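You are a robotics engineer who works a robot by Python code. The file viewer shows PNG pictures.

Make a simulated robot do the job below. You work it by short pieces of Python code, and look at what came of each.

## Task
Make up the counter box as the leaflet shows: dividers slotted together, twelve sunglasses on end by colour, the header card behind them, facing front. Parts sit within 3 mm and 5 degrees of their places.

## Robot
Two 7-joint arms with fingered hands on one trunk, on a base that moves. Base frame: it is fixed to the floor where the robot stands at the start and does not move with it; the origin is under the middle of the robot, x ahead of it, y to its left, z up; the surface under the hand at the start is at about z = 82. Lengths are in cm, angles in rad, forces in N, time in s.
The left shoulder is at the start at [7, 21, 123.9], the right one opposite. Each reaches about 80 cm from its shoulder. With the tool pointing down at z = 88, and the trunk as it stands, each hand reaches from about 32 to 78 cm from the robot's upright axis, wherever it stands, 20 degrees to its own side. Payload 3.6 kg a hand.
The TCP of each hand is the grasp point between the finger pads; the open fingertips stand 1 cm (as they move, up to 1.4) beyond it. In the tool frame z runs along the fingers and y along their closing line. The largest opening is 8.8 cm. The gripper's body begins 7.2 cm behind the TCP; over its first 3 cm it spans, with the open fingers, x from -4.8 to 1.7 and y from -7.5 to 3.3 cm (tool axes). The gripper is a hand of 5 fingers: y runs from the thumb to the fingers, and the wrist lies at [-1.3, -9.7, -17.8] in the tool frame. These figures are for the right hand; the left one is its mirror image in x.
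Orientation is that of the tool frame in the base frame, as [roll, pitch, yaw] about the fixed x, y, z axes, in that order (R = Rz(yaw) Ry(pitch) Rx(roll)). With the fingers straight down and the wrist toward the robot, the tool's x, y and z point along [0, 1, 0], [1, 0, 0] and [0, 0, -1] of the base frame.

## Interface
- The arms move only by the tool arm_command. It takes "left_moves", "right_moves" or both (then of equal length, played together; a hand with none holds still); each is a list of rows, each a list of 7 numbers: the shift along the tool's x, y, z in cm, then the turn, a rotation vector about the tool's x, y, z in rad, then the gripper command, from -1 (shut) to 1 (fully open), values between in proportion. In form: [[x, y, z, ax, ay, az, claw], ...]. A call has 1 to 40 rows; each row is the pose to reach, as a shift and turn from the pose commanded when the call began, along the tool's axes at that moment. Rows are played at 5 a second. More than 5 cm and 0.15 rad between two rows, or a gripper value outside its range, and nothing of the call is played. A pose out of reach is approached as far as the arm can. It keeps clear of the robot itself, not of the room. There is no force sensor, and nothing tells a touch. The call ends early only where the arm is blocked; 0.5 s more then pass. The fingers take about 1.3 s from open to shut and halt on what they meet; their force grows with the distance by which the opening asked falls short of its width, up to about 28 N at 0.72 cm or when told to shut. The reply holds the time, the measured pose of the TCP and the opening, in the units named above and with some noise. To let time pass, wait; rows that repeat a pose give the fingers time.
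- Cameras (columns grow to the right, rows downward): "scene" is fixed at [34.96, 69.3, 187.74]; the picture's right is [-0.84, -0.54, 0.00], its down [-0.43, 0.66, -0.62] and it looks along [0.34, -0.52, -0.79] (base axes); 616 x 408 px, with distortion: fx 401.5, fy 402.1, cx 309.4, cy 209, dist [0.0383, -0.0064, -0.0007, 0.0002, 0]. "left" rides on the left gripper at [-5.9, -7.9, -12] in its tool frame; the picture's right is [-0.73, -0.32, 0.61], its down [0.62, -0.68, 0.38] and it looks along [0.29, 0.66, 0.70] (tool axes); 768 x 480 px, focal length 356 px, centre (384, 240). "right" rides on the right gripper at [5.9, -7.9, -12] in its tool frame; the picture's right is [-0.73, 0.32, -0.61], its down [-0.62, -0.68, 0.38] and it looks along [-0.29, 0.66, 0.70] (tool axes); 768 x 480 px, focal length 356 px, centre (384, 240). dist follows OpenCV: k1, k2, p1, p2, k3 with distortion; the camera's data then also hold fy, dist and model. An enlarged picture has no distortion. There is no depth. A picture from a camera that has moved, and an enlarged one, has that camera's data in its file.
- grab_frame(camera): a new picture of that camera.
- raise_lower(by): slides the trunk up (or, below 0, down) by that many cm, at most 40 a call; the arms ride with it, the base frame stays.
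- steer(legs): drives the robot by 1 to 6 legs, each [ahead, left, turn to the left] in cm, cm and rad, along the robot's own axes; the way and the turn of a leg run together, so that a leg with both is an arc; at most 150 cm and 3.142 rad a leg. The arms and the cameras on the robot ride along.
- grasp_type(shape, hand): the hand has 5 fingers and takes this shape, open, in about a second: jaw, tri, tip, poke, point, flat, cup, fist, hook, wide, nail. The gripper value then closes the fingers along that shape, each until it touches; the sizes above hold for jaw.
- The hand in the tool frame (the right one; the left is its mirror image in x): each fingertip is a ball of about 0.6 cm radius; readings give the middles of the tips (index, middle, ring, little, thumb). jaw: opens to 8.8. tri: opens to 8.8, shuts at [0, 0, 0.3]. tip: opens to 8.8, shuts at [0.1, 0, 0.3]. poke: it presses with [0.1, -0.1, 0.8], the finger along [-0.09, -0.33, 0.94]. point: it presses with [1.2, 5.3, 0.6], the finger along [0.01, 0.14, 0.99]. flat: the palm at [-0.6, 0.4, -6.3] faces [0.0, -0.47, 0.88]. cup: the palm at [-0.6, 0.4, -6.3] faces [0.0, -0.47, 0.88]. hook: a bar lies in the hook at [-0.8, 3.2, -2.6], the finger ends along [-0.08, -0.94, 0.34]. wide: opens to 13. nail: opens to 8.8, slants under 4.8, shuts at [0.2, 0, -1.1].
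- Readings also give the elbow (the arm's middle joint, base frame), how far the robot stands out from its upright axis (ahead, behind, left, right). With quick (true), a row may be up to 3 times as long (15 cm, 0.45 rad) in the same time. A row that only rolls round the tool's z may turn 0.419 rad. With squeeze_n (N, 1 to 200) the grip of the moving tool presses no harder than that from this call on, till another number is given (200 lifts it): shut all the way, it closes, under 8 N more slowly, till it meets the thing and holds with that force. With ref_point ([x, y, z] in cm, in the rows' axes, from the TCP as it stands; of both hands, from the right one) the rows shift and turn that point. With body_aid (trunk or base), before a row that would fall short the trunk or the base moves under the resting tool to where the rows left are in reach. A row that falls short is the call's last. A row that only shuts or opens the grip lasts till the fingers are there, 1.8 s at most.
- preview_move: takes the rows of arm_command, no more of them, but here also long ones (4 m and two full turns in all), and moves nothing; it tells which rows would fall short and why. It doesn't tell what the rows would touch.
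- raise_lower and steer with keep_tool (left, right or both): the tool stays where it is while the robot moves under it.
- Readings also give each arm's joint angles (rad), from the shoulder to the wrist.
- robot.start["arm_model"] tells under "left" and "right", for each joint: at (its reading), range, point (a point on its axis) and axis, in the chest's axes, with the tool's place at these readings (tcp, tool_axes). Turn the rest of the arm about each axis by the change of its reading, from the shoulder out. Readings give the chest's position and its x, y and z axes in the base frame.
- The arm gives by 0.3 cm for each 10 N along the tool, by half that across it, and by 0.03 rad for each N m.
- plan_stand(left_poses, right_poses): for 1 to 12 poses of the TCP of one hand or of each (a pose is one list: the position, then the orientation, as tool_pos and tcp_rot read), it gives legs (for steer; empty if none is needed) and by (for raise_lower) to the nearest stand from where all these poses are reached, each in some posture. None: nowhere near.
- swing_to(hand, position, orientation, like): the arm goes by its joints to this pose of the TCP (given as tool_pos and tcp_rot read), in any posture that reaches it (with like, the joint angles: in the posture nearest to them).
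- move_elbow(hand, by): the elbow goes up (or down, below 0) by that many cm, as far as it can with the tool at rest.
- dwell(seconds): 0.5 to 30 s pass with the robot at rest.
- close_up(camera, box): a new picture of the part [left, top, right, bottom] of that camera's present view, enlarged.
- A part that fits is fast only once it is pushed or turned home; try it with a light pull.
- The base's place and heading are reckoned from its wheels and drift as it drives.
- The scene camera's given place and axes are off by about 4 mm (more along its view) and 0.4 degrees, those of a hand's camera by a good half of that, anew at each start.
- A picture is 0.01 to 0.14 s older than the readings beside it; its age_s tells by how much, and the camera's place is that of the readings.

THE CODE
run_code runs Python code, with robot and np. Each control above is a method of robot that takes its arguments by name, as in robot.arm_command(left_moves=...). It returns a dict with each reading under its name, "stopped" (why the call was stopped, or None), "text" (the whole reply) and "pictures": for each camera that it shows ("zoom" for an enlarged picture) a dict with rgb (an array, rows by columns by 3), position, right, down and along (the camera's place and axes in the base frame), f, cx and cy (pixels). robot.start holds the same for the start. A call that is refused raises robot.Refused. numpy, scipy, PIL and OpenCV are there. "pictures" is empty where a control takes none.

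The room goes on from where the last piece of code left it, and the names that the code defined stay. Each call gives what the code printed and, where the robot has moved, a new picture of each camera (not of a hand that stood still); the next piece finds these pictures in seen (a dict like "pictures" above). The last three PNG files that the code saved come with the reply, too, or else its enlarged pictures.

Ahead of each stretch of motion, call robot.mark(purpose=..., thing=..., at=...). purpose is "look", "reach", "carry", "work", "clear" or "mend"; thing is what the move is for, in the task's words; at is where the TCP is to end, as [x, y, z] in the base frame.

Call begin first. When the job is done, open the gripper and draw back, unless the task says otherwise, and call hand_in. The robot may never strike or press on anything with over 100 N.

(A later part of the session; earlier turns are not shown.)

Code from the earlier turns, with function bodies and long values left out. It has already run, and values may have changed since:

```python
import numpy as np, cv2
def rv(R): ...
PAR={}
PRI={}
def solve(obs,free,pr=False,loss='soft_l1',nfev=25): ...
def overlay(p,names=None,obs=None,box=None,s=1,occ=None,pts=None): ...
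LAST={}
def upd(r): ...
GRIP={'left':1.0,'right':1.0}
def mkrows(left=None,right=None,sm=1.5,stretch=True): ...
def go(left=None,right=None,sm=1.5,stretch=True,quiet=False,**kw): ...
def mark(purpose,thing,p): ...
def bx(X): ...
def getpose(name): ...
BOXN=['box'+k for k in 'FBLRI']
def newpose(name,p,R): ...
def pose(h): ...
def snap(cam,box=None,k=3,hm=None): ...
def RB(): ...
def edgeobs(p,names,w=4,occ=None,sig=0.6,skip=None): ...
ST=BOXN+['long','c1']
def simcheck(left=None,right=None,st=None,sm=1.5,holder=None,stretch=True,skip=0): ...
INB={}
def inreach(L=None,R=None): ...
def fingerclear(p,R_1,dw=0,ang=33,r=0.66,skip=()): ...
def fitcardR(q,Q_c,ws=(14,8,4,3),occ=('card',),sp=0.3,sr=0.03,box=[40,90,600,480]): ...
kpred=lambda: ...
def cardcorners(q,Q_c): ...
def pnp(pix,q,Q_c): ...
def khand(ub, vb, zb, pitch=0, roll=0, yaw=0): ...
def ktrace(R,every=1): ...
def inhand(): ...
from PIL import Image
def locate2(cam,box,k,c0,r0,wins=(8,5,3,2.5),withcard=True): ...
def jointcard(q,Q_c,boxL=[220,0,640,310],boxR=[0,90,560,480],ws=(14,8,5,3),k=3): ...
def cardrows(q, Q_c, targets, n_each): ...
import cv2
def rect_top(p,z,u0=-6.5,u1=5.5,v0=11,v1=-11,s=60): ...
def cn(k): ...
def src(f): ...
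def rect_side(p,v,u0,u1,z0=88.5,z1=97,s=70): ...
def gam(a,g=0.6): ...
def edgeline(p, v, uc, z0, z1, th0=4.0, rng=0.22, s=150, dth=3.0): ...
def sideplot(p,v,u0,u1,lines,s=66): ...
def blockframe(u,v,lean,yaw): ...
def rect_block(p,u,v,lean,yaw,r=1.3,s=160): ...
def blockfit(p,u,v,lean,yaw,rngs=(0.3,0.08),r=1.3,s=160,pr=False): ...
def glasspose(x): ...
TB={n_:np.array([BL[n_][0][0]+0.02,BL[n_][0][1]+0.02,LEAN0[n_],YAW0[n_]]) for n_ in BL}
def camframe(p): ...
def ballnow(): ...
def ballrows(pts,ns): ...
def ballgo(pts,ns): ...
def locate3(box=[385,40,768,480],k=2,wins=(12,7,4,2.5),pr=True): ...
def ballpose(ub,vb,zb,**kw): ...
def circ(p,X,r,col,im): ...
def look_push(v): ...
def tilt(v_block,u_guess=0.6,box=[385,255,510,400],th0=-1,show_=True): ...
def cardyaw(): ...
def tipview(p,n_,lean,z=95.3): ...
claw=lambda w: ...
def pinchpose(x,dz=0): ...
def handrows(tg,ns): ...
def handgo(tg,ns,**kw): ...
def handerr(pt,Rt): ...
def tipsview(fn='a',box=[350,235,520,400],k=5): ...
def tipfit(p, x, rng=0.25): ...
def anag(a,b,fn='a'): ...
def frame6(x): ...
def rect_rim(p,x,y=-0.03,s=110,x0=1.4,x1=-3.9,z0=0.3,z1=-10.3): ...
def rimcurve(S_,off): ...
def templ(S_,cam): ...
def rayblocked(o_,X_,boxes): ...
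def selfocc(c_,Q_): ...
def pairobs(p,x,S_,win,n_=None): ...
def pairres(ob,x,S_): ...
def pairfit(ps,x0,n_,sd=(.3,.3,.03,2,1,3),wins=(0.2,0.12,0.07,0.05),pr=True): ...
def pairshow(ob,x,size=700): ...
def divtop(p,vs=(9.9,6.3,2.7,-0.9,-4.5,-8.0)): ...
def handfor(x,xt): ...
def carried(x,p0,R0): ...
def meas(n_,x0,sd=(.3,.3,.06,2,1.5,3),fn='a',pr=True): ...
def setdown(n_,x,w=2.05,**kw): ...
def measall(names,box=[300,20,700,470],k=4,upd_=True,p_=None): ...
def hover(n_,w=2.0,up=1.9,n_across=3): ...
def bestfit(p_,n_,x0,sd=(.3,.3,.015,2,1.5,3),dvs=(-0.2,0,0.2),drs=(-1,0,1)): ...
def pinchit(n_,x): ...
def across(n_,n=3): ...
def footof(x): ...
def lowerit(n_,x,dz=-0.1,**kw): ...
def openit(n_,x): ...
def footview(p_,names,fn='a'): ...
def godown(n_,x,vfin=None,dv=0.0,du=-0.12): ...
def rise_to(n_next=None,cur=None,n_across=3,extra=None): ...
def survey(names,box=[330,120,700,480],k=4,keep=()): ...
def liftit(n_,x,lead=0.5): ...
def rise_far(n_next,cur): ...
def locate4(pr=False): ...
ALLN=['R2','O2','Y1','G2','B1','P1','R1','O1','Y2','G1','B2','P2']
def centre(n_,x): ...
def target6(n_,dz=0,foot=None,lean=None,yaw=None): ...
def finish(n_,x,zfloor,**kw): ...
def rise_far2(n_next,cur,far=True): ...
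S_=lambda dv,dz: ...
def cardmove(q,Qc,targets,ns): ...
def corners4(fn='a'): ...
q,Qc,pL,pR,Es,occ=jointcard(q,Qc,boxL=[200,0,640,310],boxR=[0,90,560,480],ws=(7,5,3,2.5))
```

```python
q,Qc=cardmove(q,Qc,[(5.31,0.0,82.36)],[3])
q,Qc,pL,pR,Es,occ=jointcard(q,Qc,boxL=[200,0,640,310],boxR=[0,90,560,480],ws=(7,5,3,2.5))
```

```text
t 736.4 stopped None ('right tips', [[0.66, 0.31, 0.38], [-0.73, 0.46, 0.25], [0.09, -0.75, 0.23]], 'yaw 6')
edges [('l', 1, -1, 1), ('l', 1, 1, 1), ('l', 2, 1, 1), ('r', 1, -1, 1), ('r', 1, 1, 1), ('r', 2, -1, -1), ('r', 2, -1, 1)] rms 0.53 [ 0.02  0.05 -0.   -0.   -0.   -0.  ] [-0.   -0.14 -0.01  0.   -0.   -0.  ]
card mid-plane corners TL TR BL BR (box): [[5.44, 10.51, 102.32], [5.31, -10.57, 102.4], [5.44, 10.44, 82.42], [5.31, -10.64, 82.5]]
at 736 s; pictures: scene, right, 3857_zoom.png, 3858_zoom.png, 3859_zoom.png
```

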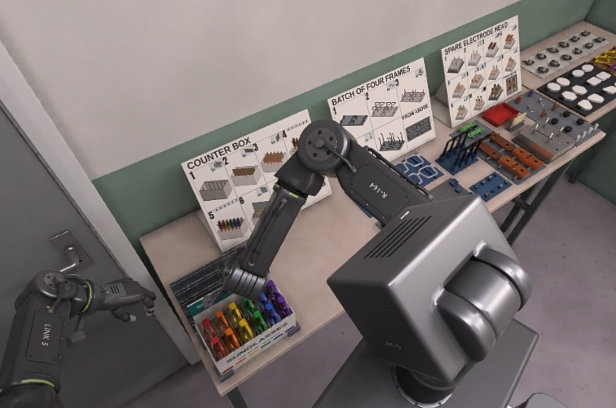

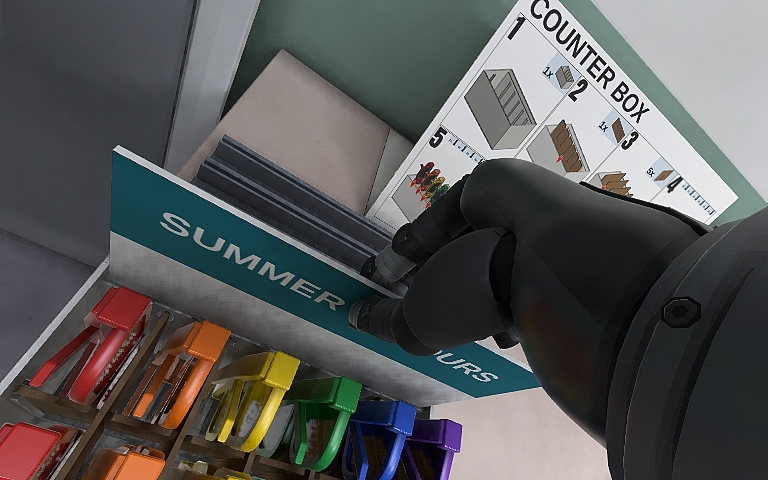

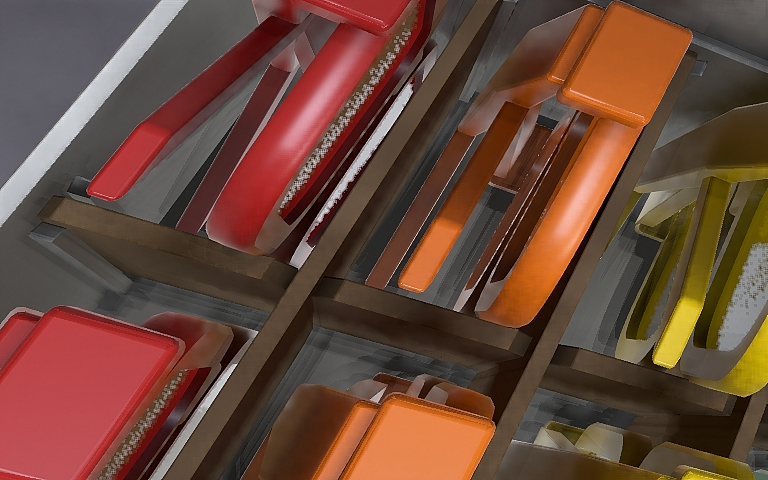

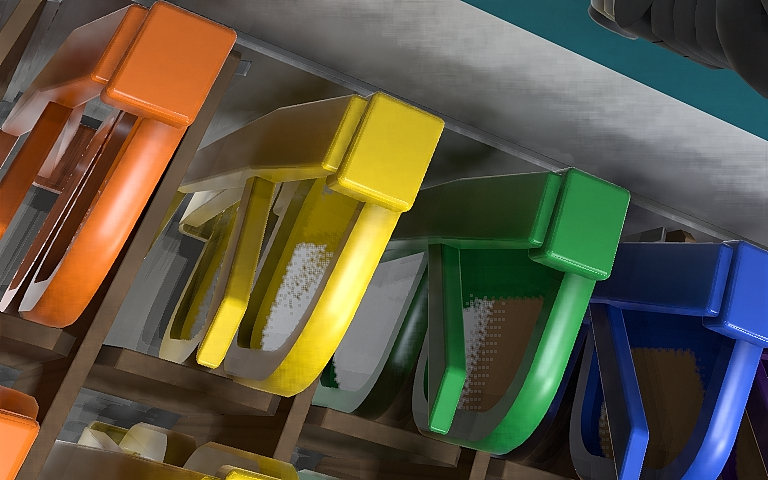

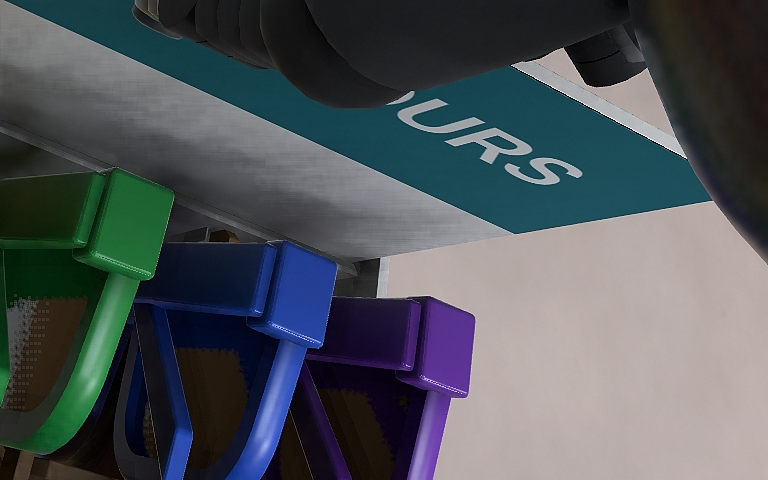

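```python
p0,R0=pose('right')
mark('clear','header card',p0+[0,0,5])
d=(R0.T@np.array([0,0,-0.09])).tolist()
r=robot.arm_command(right_moves=[d+[0,0,0,-1],d+[0,0,0,claw(2.6)]]);upd(r);GRIP['right']=claw(2.6)
print(r['stopped'],LAST['right_width'],np.array(LAST['right_fingertips'])[[0,1,4]])
q,Qc,pL,pR,Es,occ=jointcard(q-[0,0,0.08],Qc,boxL=[200,0,640,310],boxR=[0,90,560,480],ws=(10,7,5,3,2.5))
Image.fromarray(overlay(pL,ST+['card'],Es,s=1.0,occ=occ)).save('/tmp/a.png')
```

```text
None 2.65 [[ 0.75  1.98  0.34]
 [-0.62  1.93  0.26]
 [-0.01 -1.93  0.19]]
edges [('l', 1, -1, 1), ('l', 1, 1, 1), ('l', 2, -1, -1), ('l', 2, 1, 1), ('r', 1, -1, 1), ('r', 1, 1, 1), ('r', 2, -1, -1), ('r', 2, -1, 1)] rms 0.52 [ 0.03  0.05 -0.   -0.   -0.   -0.  ] [ 0.11 -0.13 -0.09  0.   -0.   -0.  ]
card mid-plane corners TL TR BL BR (box): [[5.4, 10.49, 102.33], [5.36, -10.59, 102.4], [5.4, 10.43, 82.43], [5.36, -10.65, 82.5]]
at 738 s; pictures: scene, right, a.png
```

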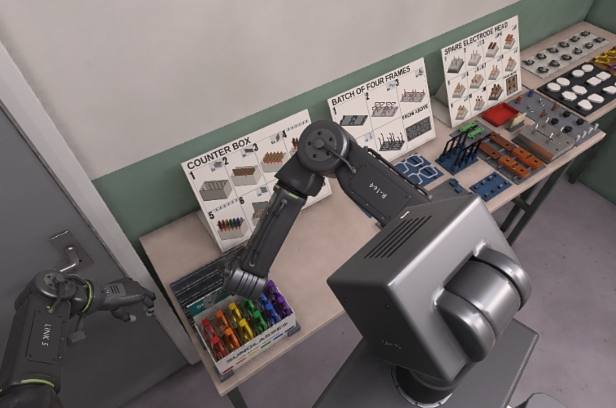

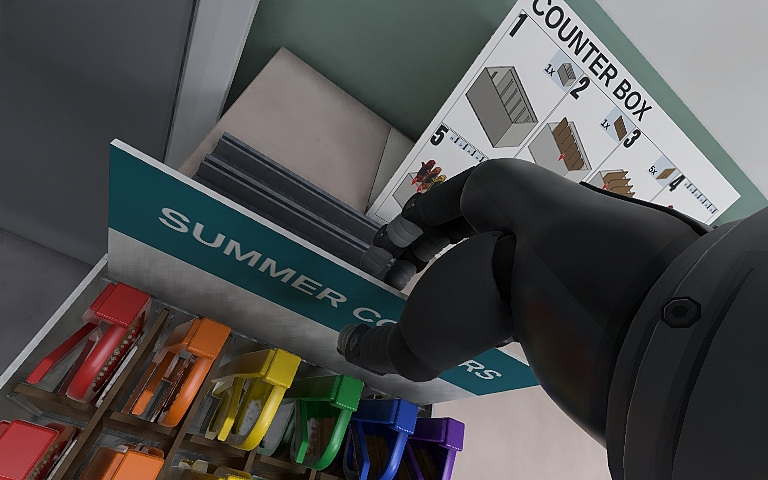

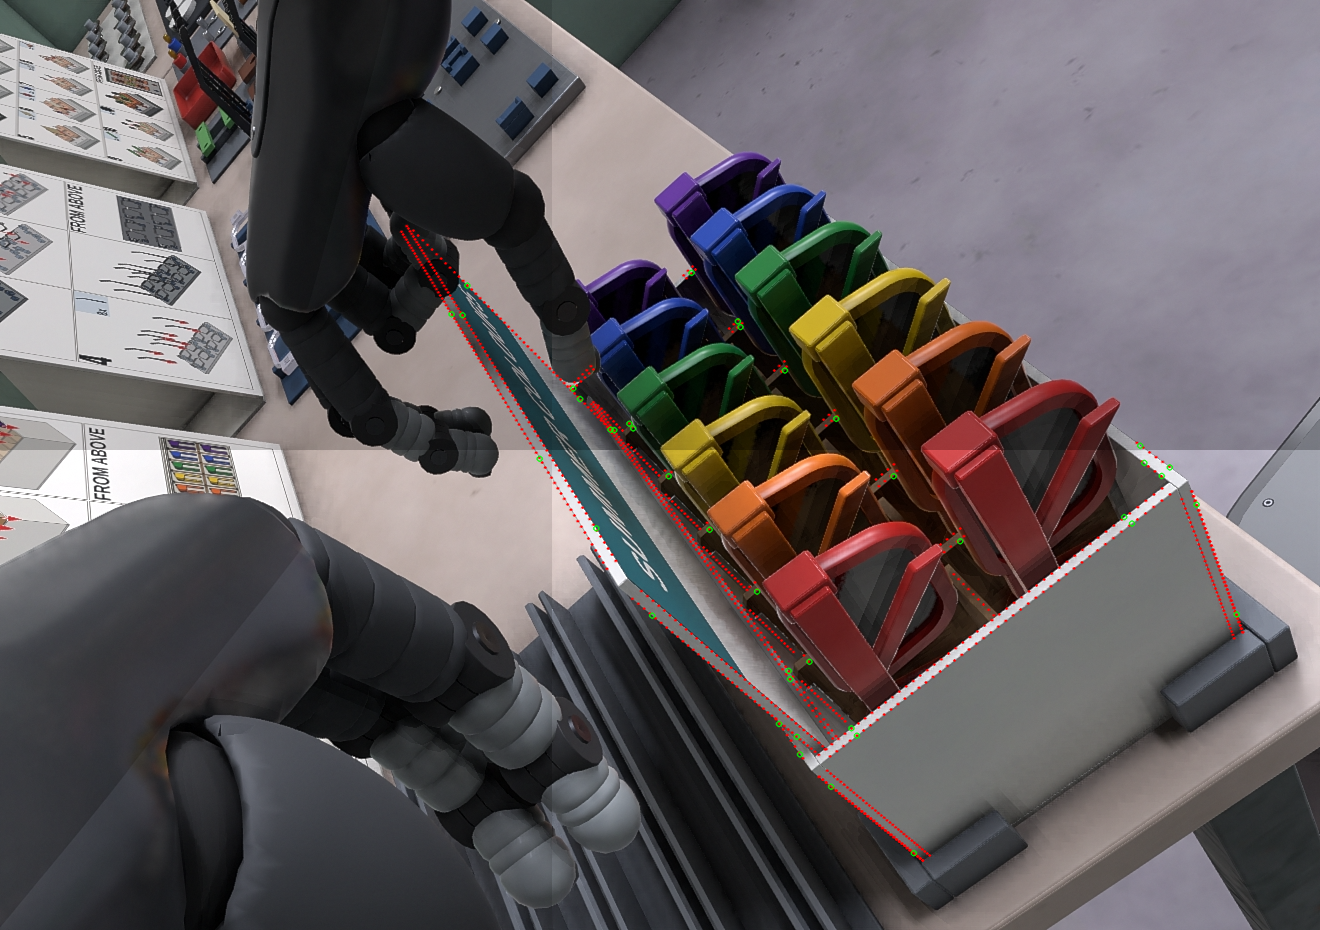

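```python
p0,R0=pose('right');pl,Rl=pose('left')
RRp=np.array([[0,1,0],[1,0,0],[0,0,-1.]])
WR=[dict(p=p0+[0,0,4.0],R=R0,w=2.6,v=1.5),dict(p=p0+[0,-3,8.0],R=R0,w=4.0,v=3.0),dict(p=np.array([54,40,112.]),R=RRp,w=8.5,v=4.0)]
WL=[dict(p=pl+[-3,6,5],R=Rl,w=8.5,v=1.0)]
inreach(WL,WR);o=simcheck(WL,WR);rows=mkrows(WL,WR,1.5,True)
for a,b in zip(rows['left'],rows['right']): print((pl+Rl@a[:3]).round(1),round(a[6],2),(p0+R0@b[:3]).round(1),round(b[6],2))
```

```text
sim min [Lmarg Lenv Rmarg Renv self g-hand g-env] [ 0.07 12.8   0.03  6.85 11.21] at [11  0  8  0  0] of 12
[ 55.4  87.3 106.2] -0.52 [ 53.4  67.4 101.4] -0.41
[ 55.2  87.8 106.6] -0.39 [ 53.4  67.4 102.7] -0.41
[ 54.9  88.3 107.1] -0.25 [ 53.4  67.4 104.3] -0.4
[ 54.6  88.9 107.6] -0.1 [ 53.4  66.4 106.3] -0.29
[ 54.3  89.5 108.1] 0.04 [ 53.5  64.2 108.3] -0.11
[ 54.   90.1 108.5] 0.18 [ 53.5  60.8 109.3] 0.06
[ 53.8  90.6 109. ] 0.32 [ 53.6  56.9 109.8] 0.23
[ 53.5  91.2 109.5] 0.47 [ 53.7  52.9 110.4] 0.39
[ 53.2  91.8 110. ] 0.61 [ 53.8  48.9 110.9] 0.56
[ 52.9  92.3 110.4] 0.75 [ 53.9  45.  111.4] 0.72
[ 52.6  92.9 110.9] 0.88 [ 54.   41.4 111.8] 0.87
[ 52.5  93.1 111. ] 0.93 [ 54.  40. 112.] 0.93
at 738 s; pictures: scene
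```

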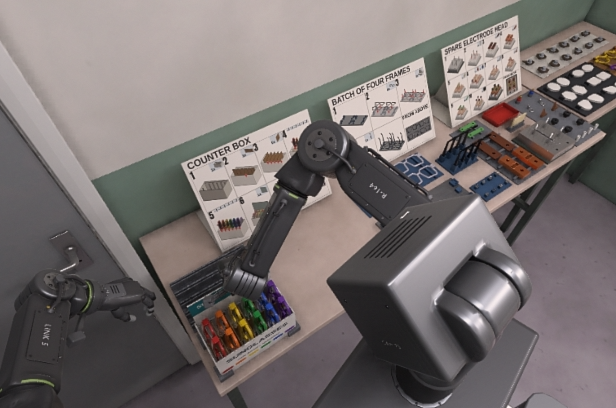

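```python
mark('clear','header card',np.array([54,40,112.]))
r=go(WL,WR)
ps=snap('scene',[160,240,320,390],6);Image.fromarray(cv2.resize(gam(ps['rgb'],.8),None,fx=1.4,fy=1.4,interpolation=cv2.INTER_CUBIC)).save('/tmp/a.png')
ps=snap('scene',[185,262,308,385],6);ims=[]
for n_ in ALLN:
    t,a0,res=blockfit(ps,*(TB[n_]-[0.04,0,0,0]),rngs=(0.12,0.06));print(n_,t.round(2),TB[n_].round(2));ims.append(cv2.resize(a0,(300,300)))
Image.fromarray(np.vstack([np.hstack(ims[:6]),np.hstack(ims[6:])])).save('/tmp/c.png')
pz=snap('scene',[178,105,335,255],6);Image.fromarray(cv2.resize(pz['rgb'],None,fx=1.5,fy=1.5,interpolation=cv2.INTER_CUBIC)).save('/tmp/b.png')
```

```text
t 741.2
left [ 52.48  92.89 111.12] y [0.002, -1.0, 0.001] z [-0.0, -0.001, -1.0] w 8.12 q [1.684, 0.677, -1.892, 1.129, -0.719, 1.347, 1.56]
right [ 54.    40.02 111.91] y [1.0, 0.0, 0.0] z [0.0, 0.006, -1.0] w 8.11 q [2.138, 1.445, -2.253, 2.405, 0.888, -1.258, 1.381]
R2 [ 2.73  8.43  4.01 -1.67] [ 2.81  8.41  4.01 -2.22]
O2 [ 2.76  4.85  3.55 -0.25] [2.85 4.89 3.55 0.3 ]
Y1 [ 2.71  1.3   4.24 -0.99] [ 2.78  1.35  4.24 -1.09]
G2 [ 2.8  -2.32  3.88  1.13] [ 2.84 -2.29  3.88  0.53]
B1 [ 2.74 -5.98  4.15  0.27] [ 2.75 -6.01  4.15 -1.98]
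P1 [ 2.8  -9.49  3.78 -0.17] [ 2.83 -9.5   3.78 -0.47]
R1 [-2.44  8.31  2.29 -3.3 ] [-2.34  8.37  2.29 -2.1 ]
O1 [-2.42  4.88  2.22 -1.43] [-2.33  4.93  2.22 -1.18]
Y2 [-2.38  1.24  2.11  0.29] [-2.3   1.26  2.11 -0.26]
G1 [-2.38 -2.57  2.01 -2.23] [-2.33 -2.51  2.01 -1.98]
B2 [-2.34 -5.99  2.01 -0.51] [-2.3  -5.99  2.01 -0.21]
P2 [-2.41 -9.39  3.11 -1.99] [-2.4  -9.39  3.11 -1.94]
at 741 s; pictures: scene, right, left, a.png, c.png, b.png
```

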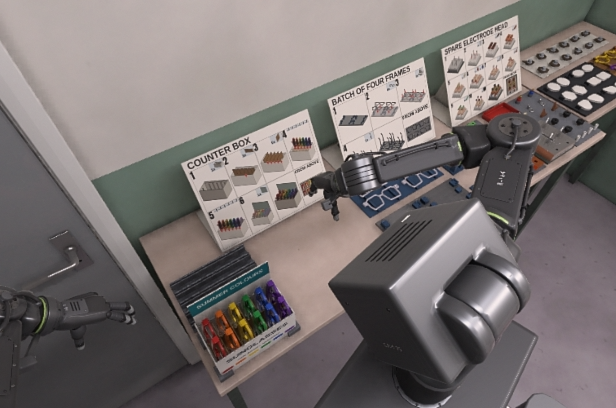

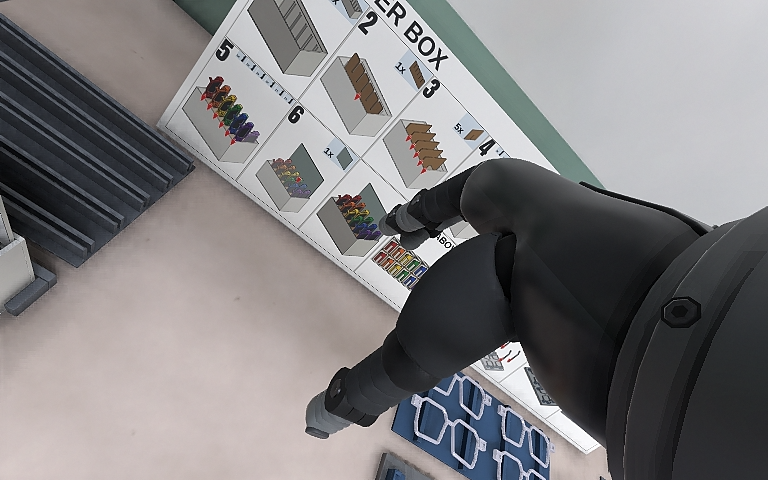

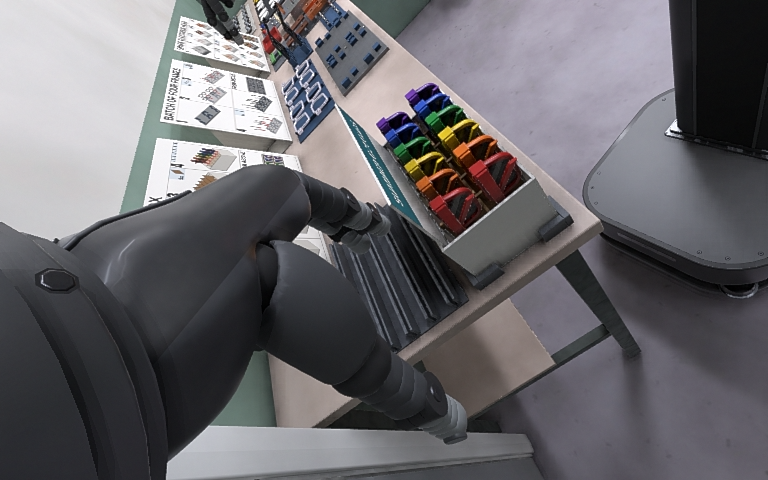

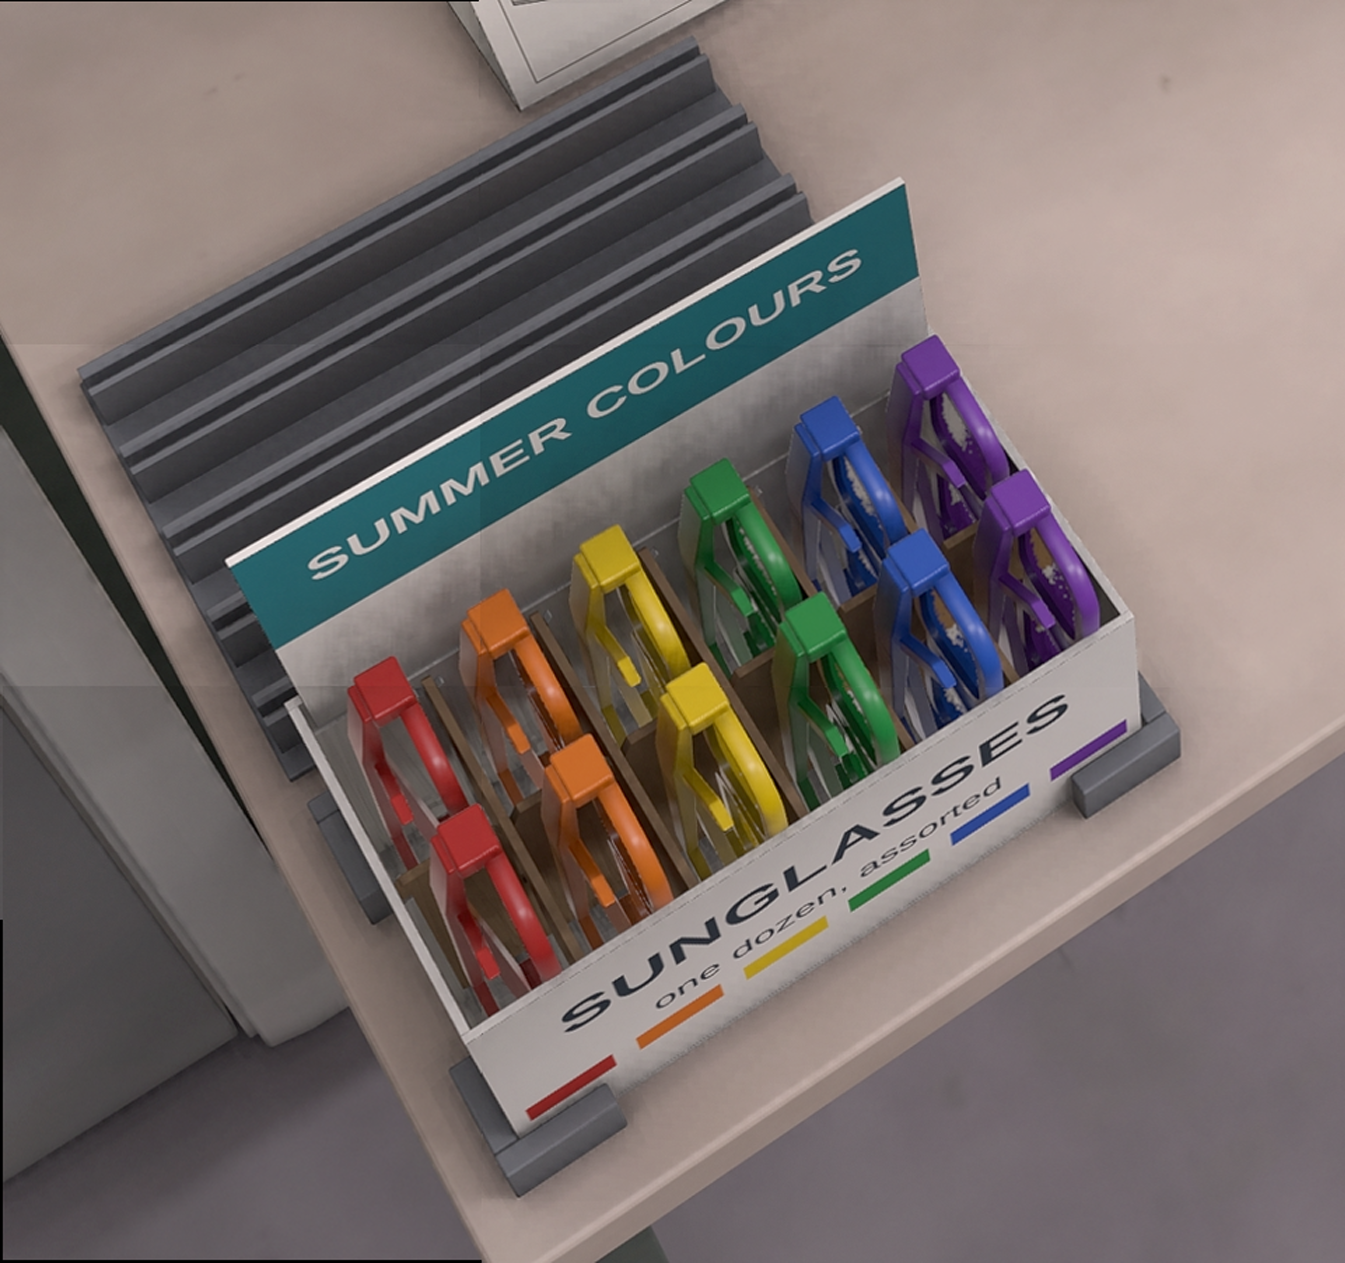

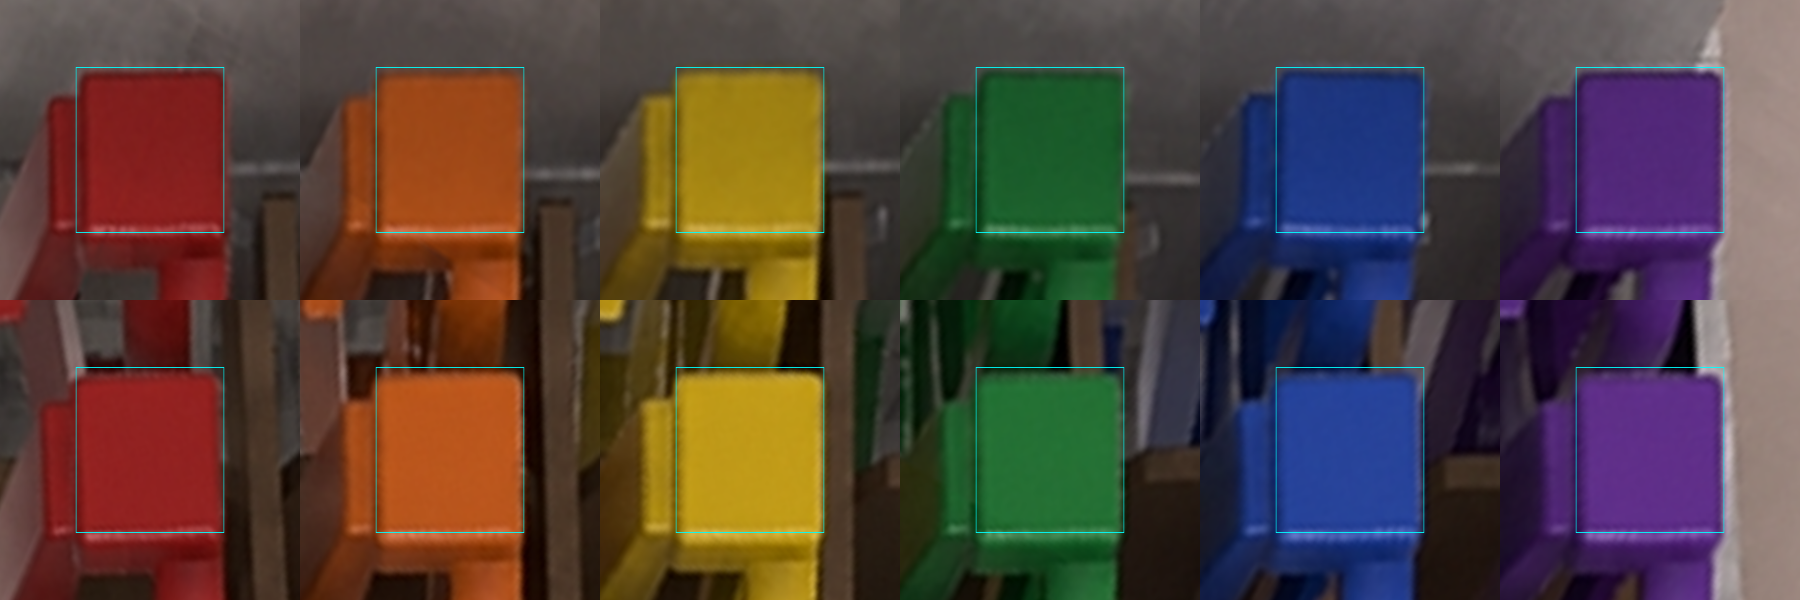

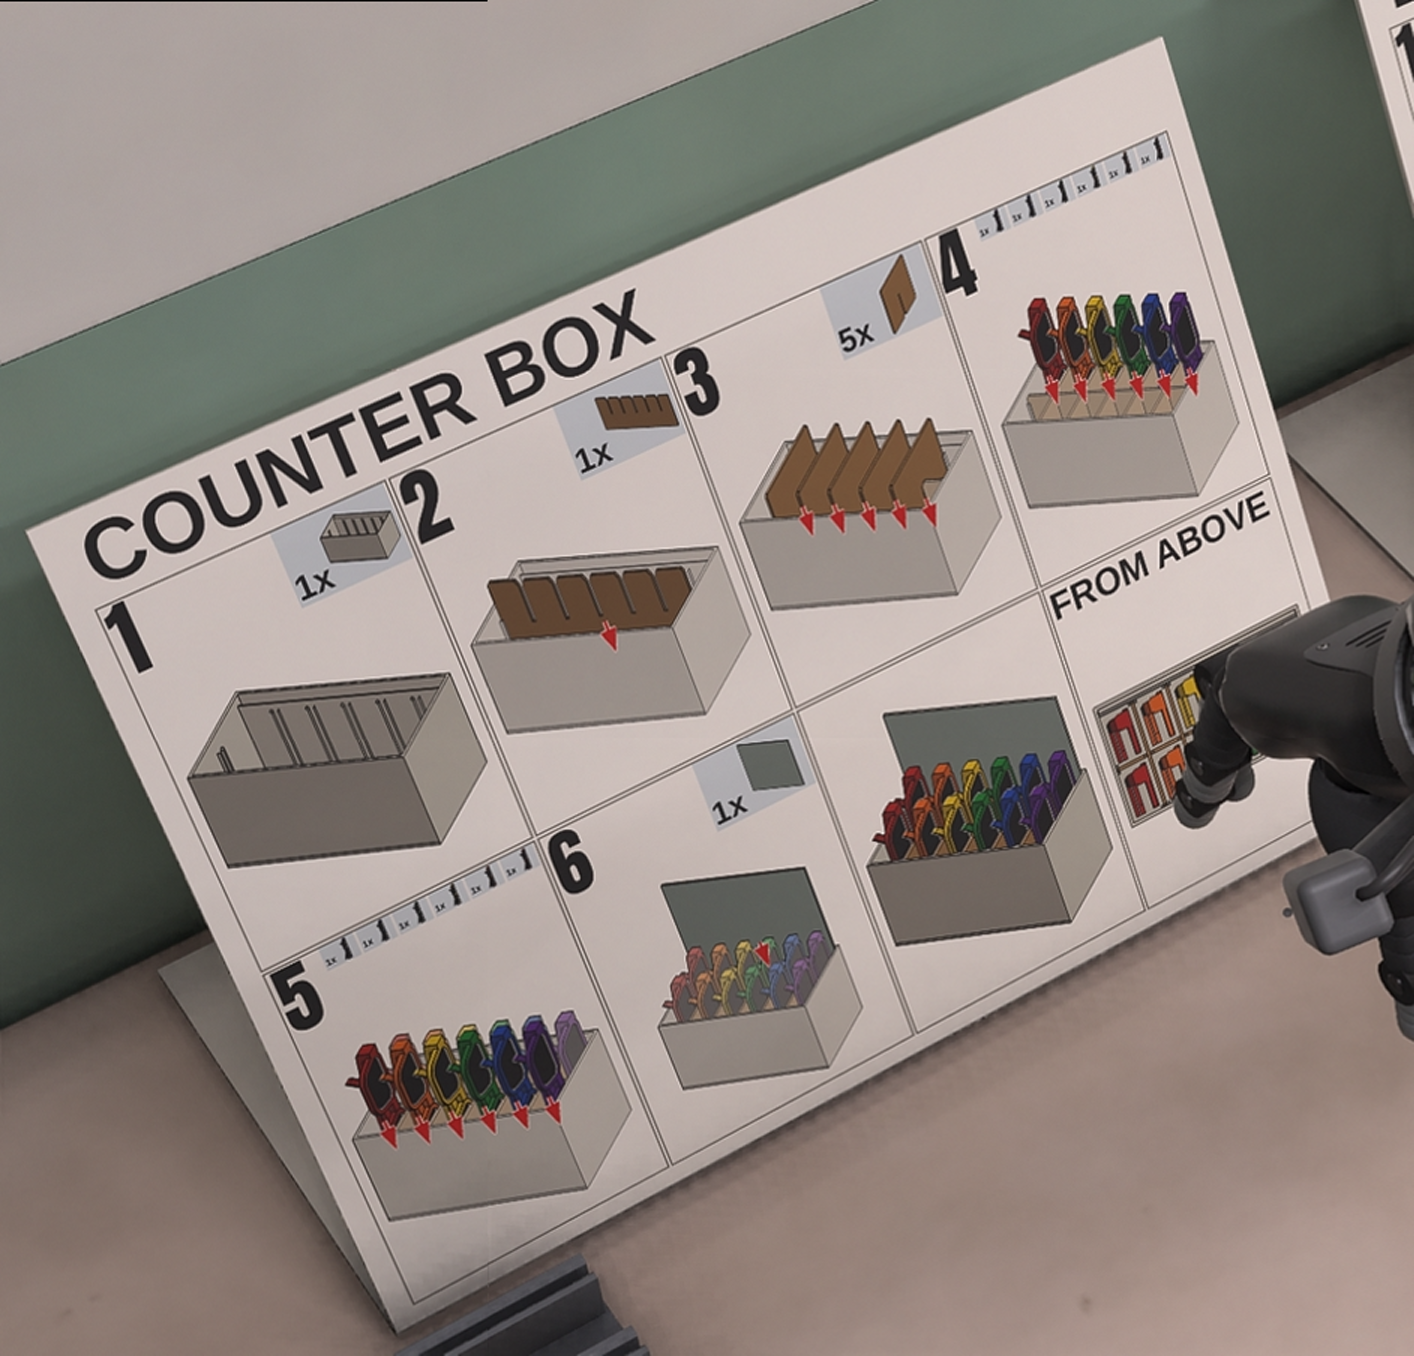

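```python
pL=snap('left',[320,60,600,300],4);pL['hm']='half';pS=snap('scene',[170,250,310,385],6)
n=newpose('card',q,Qc);PRI[n]=(PAR[n].copy(),np.array([.3,.3,.3,.03,.03,.03]))
occ=list(ST)+['card']+['g%d'%k_ for k_ in range(len(INB))]
sk=lambda n,ax,s1,s2:((ax==2 or s2<0) and not (n.startswith('box') and ax==2))
for w in (16,10,6,4,2.5):
    Eb=edgeobs(pL,BOXN,w,occ=occ,sig=max(.6,w/5),skip=sk);solve(Eb,[pL['pid']])
for w in (8,5,3):
    Eh=edgeobs(pL,['card'],w,occ=occ,sig=max(.6,w/4));rr=solve(Eh,[n])
q2,Q2=getpose(n);t_,w_,h_=PAR['dk'];cc=np.array([[0,w_/2,0],[0,-w_/2,0],[0,w_/2,-h_],[0,-w_/2,-h_]])@Q2.T+q2
print('card corners',bx(cc).round(2).tolist(),'rms %.2f'%np.sqrt(np.mean(rr**2)),'angles',np.degrees(rv(RB().T@Q2)).round(1))
Image.fromarray(overlay(pL,BOXN+['card'],Eh+Eb,s=1.0,occ=occ)).save('/tmp/a.png')
```

```text
card corners [[5.41, 10.53, 102.27], [5.39, -10.55, 102.35], [5.4, 10.47, 82.37], [5.38, -10.61, 82.45]] rms 0.17 angles [-0.2  0.  -0.1]
at 741 s; pictures: a.png
```

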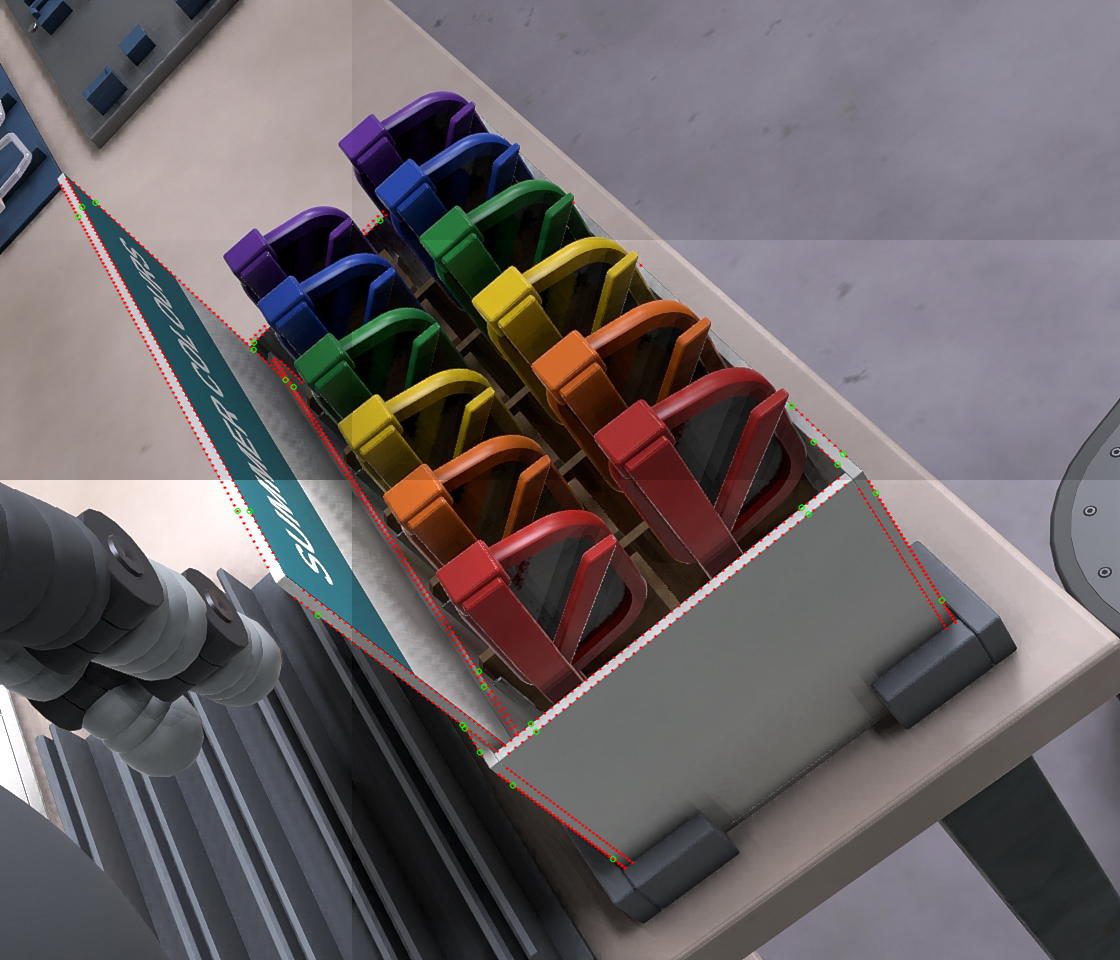

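Request:
hand_in()

```text
Handed in.
```

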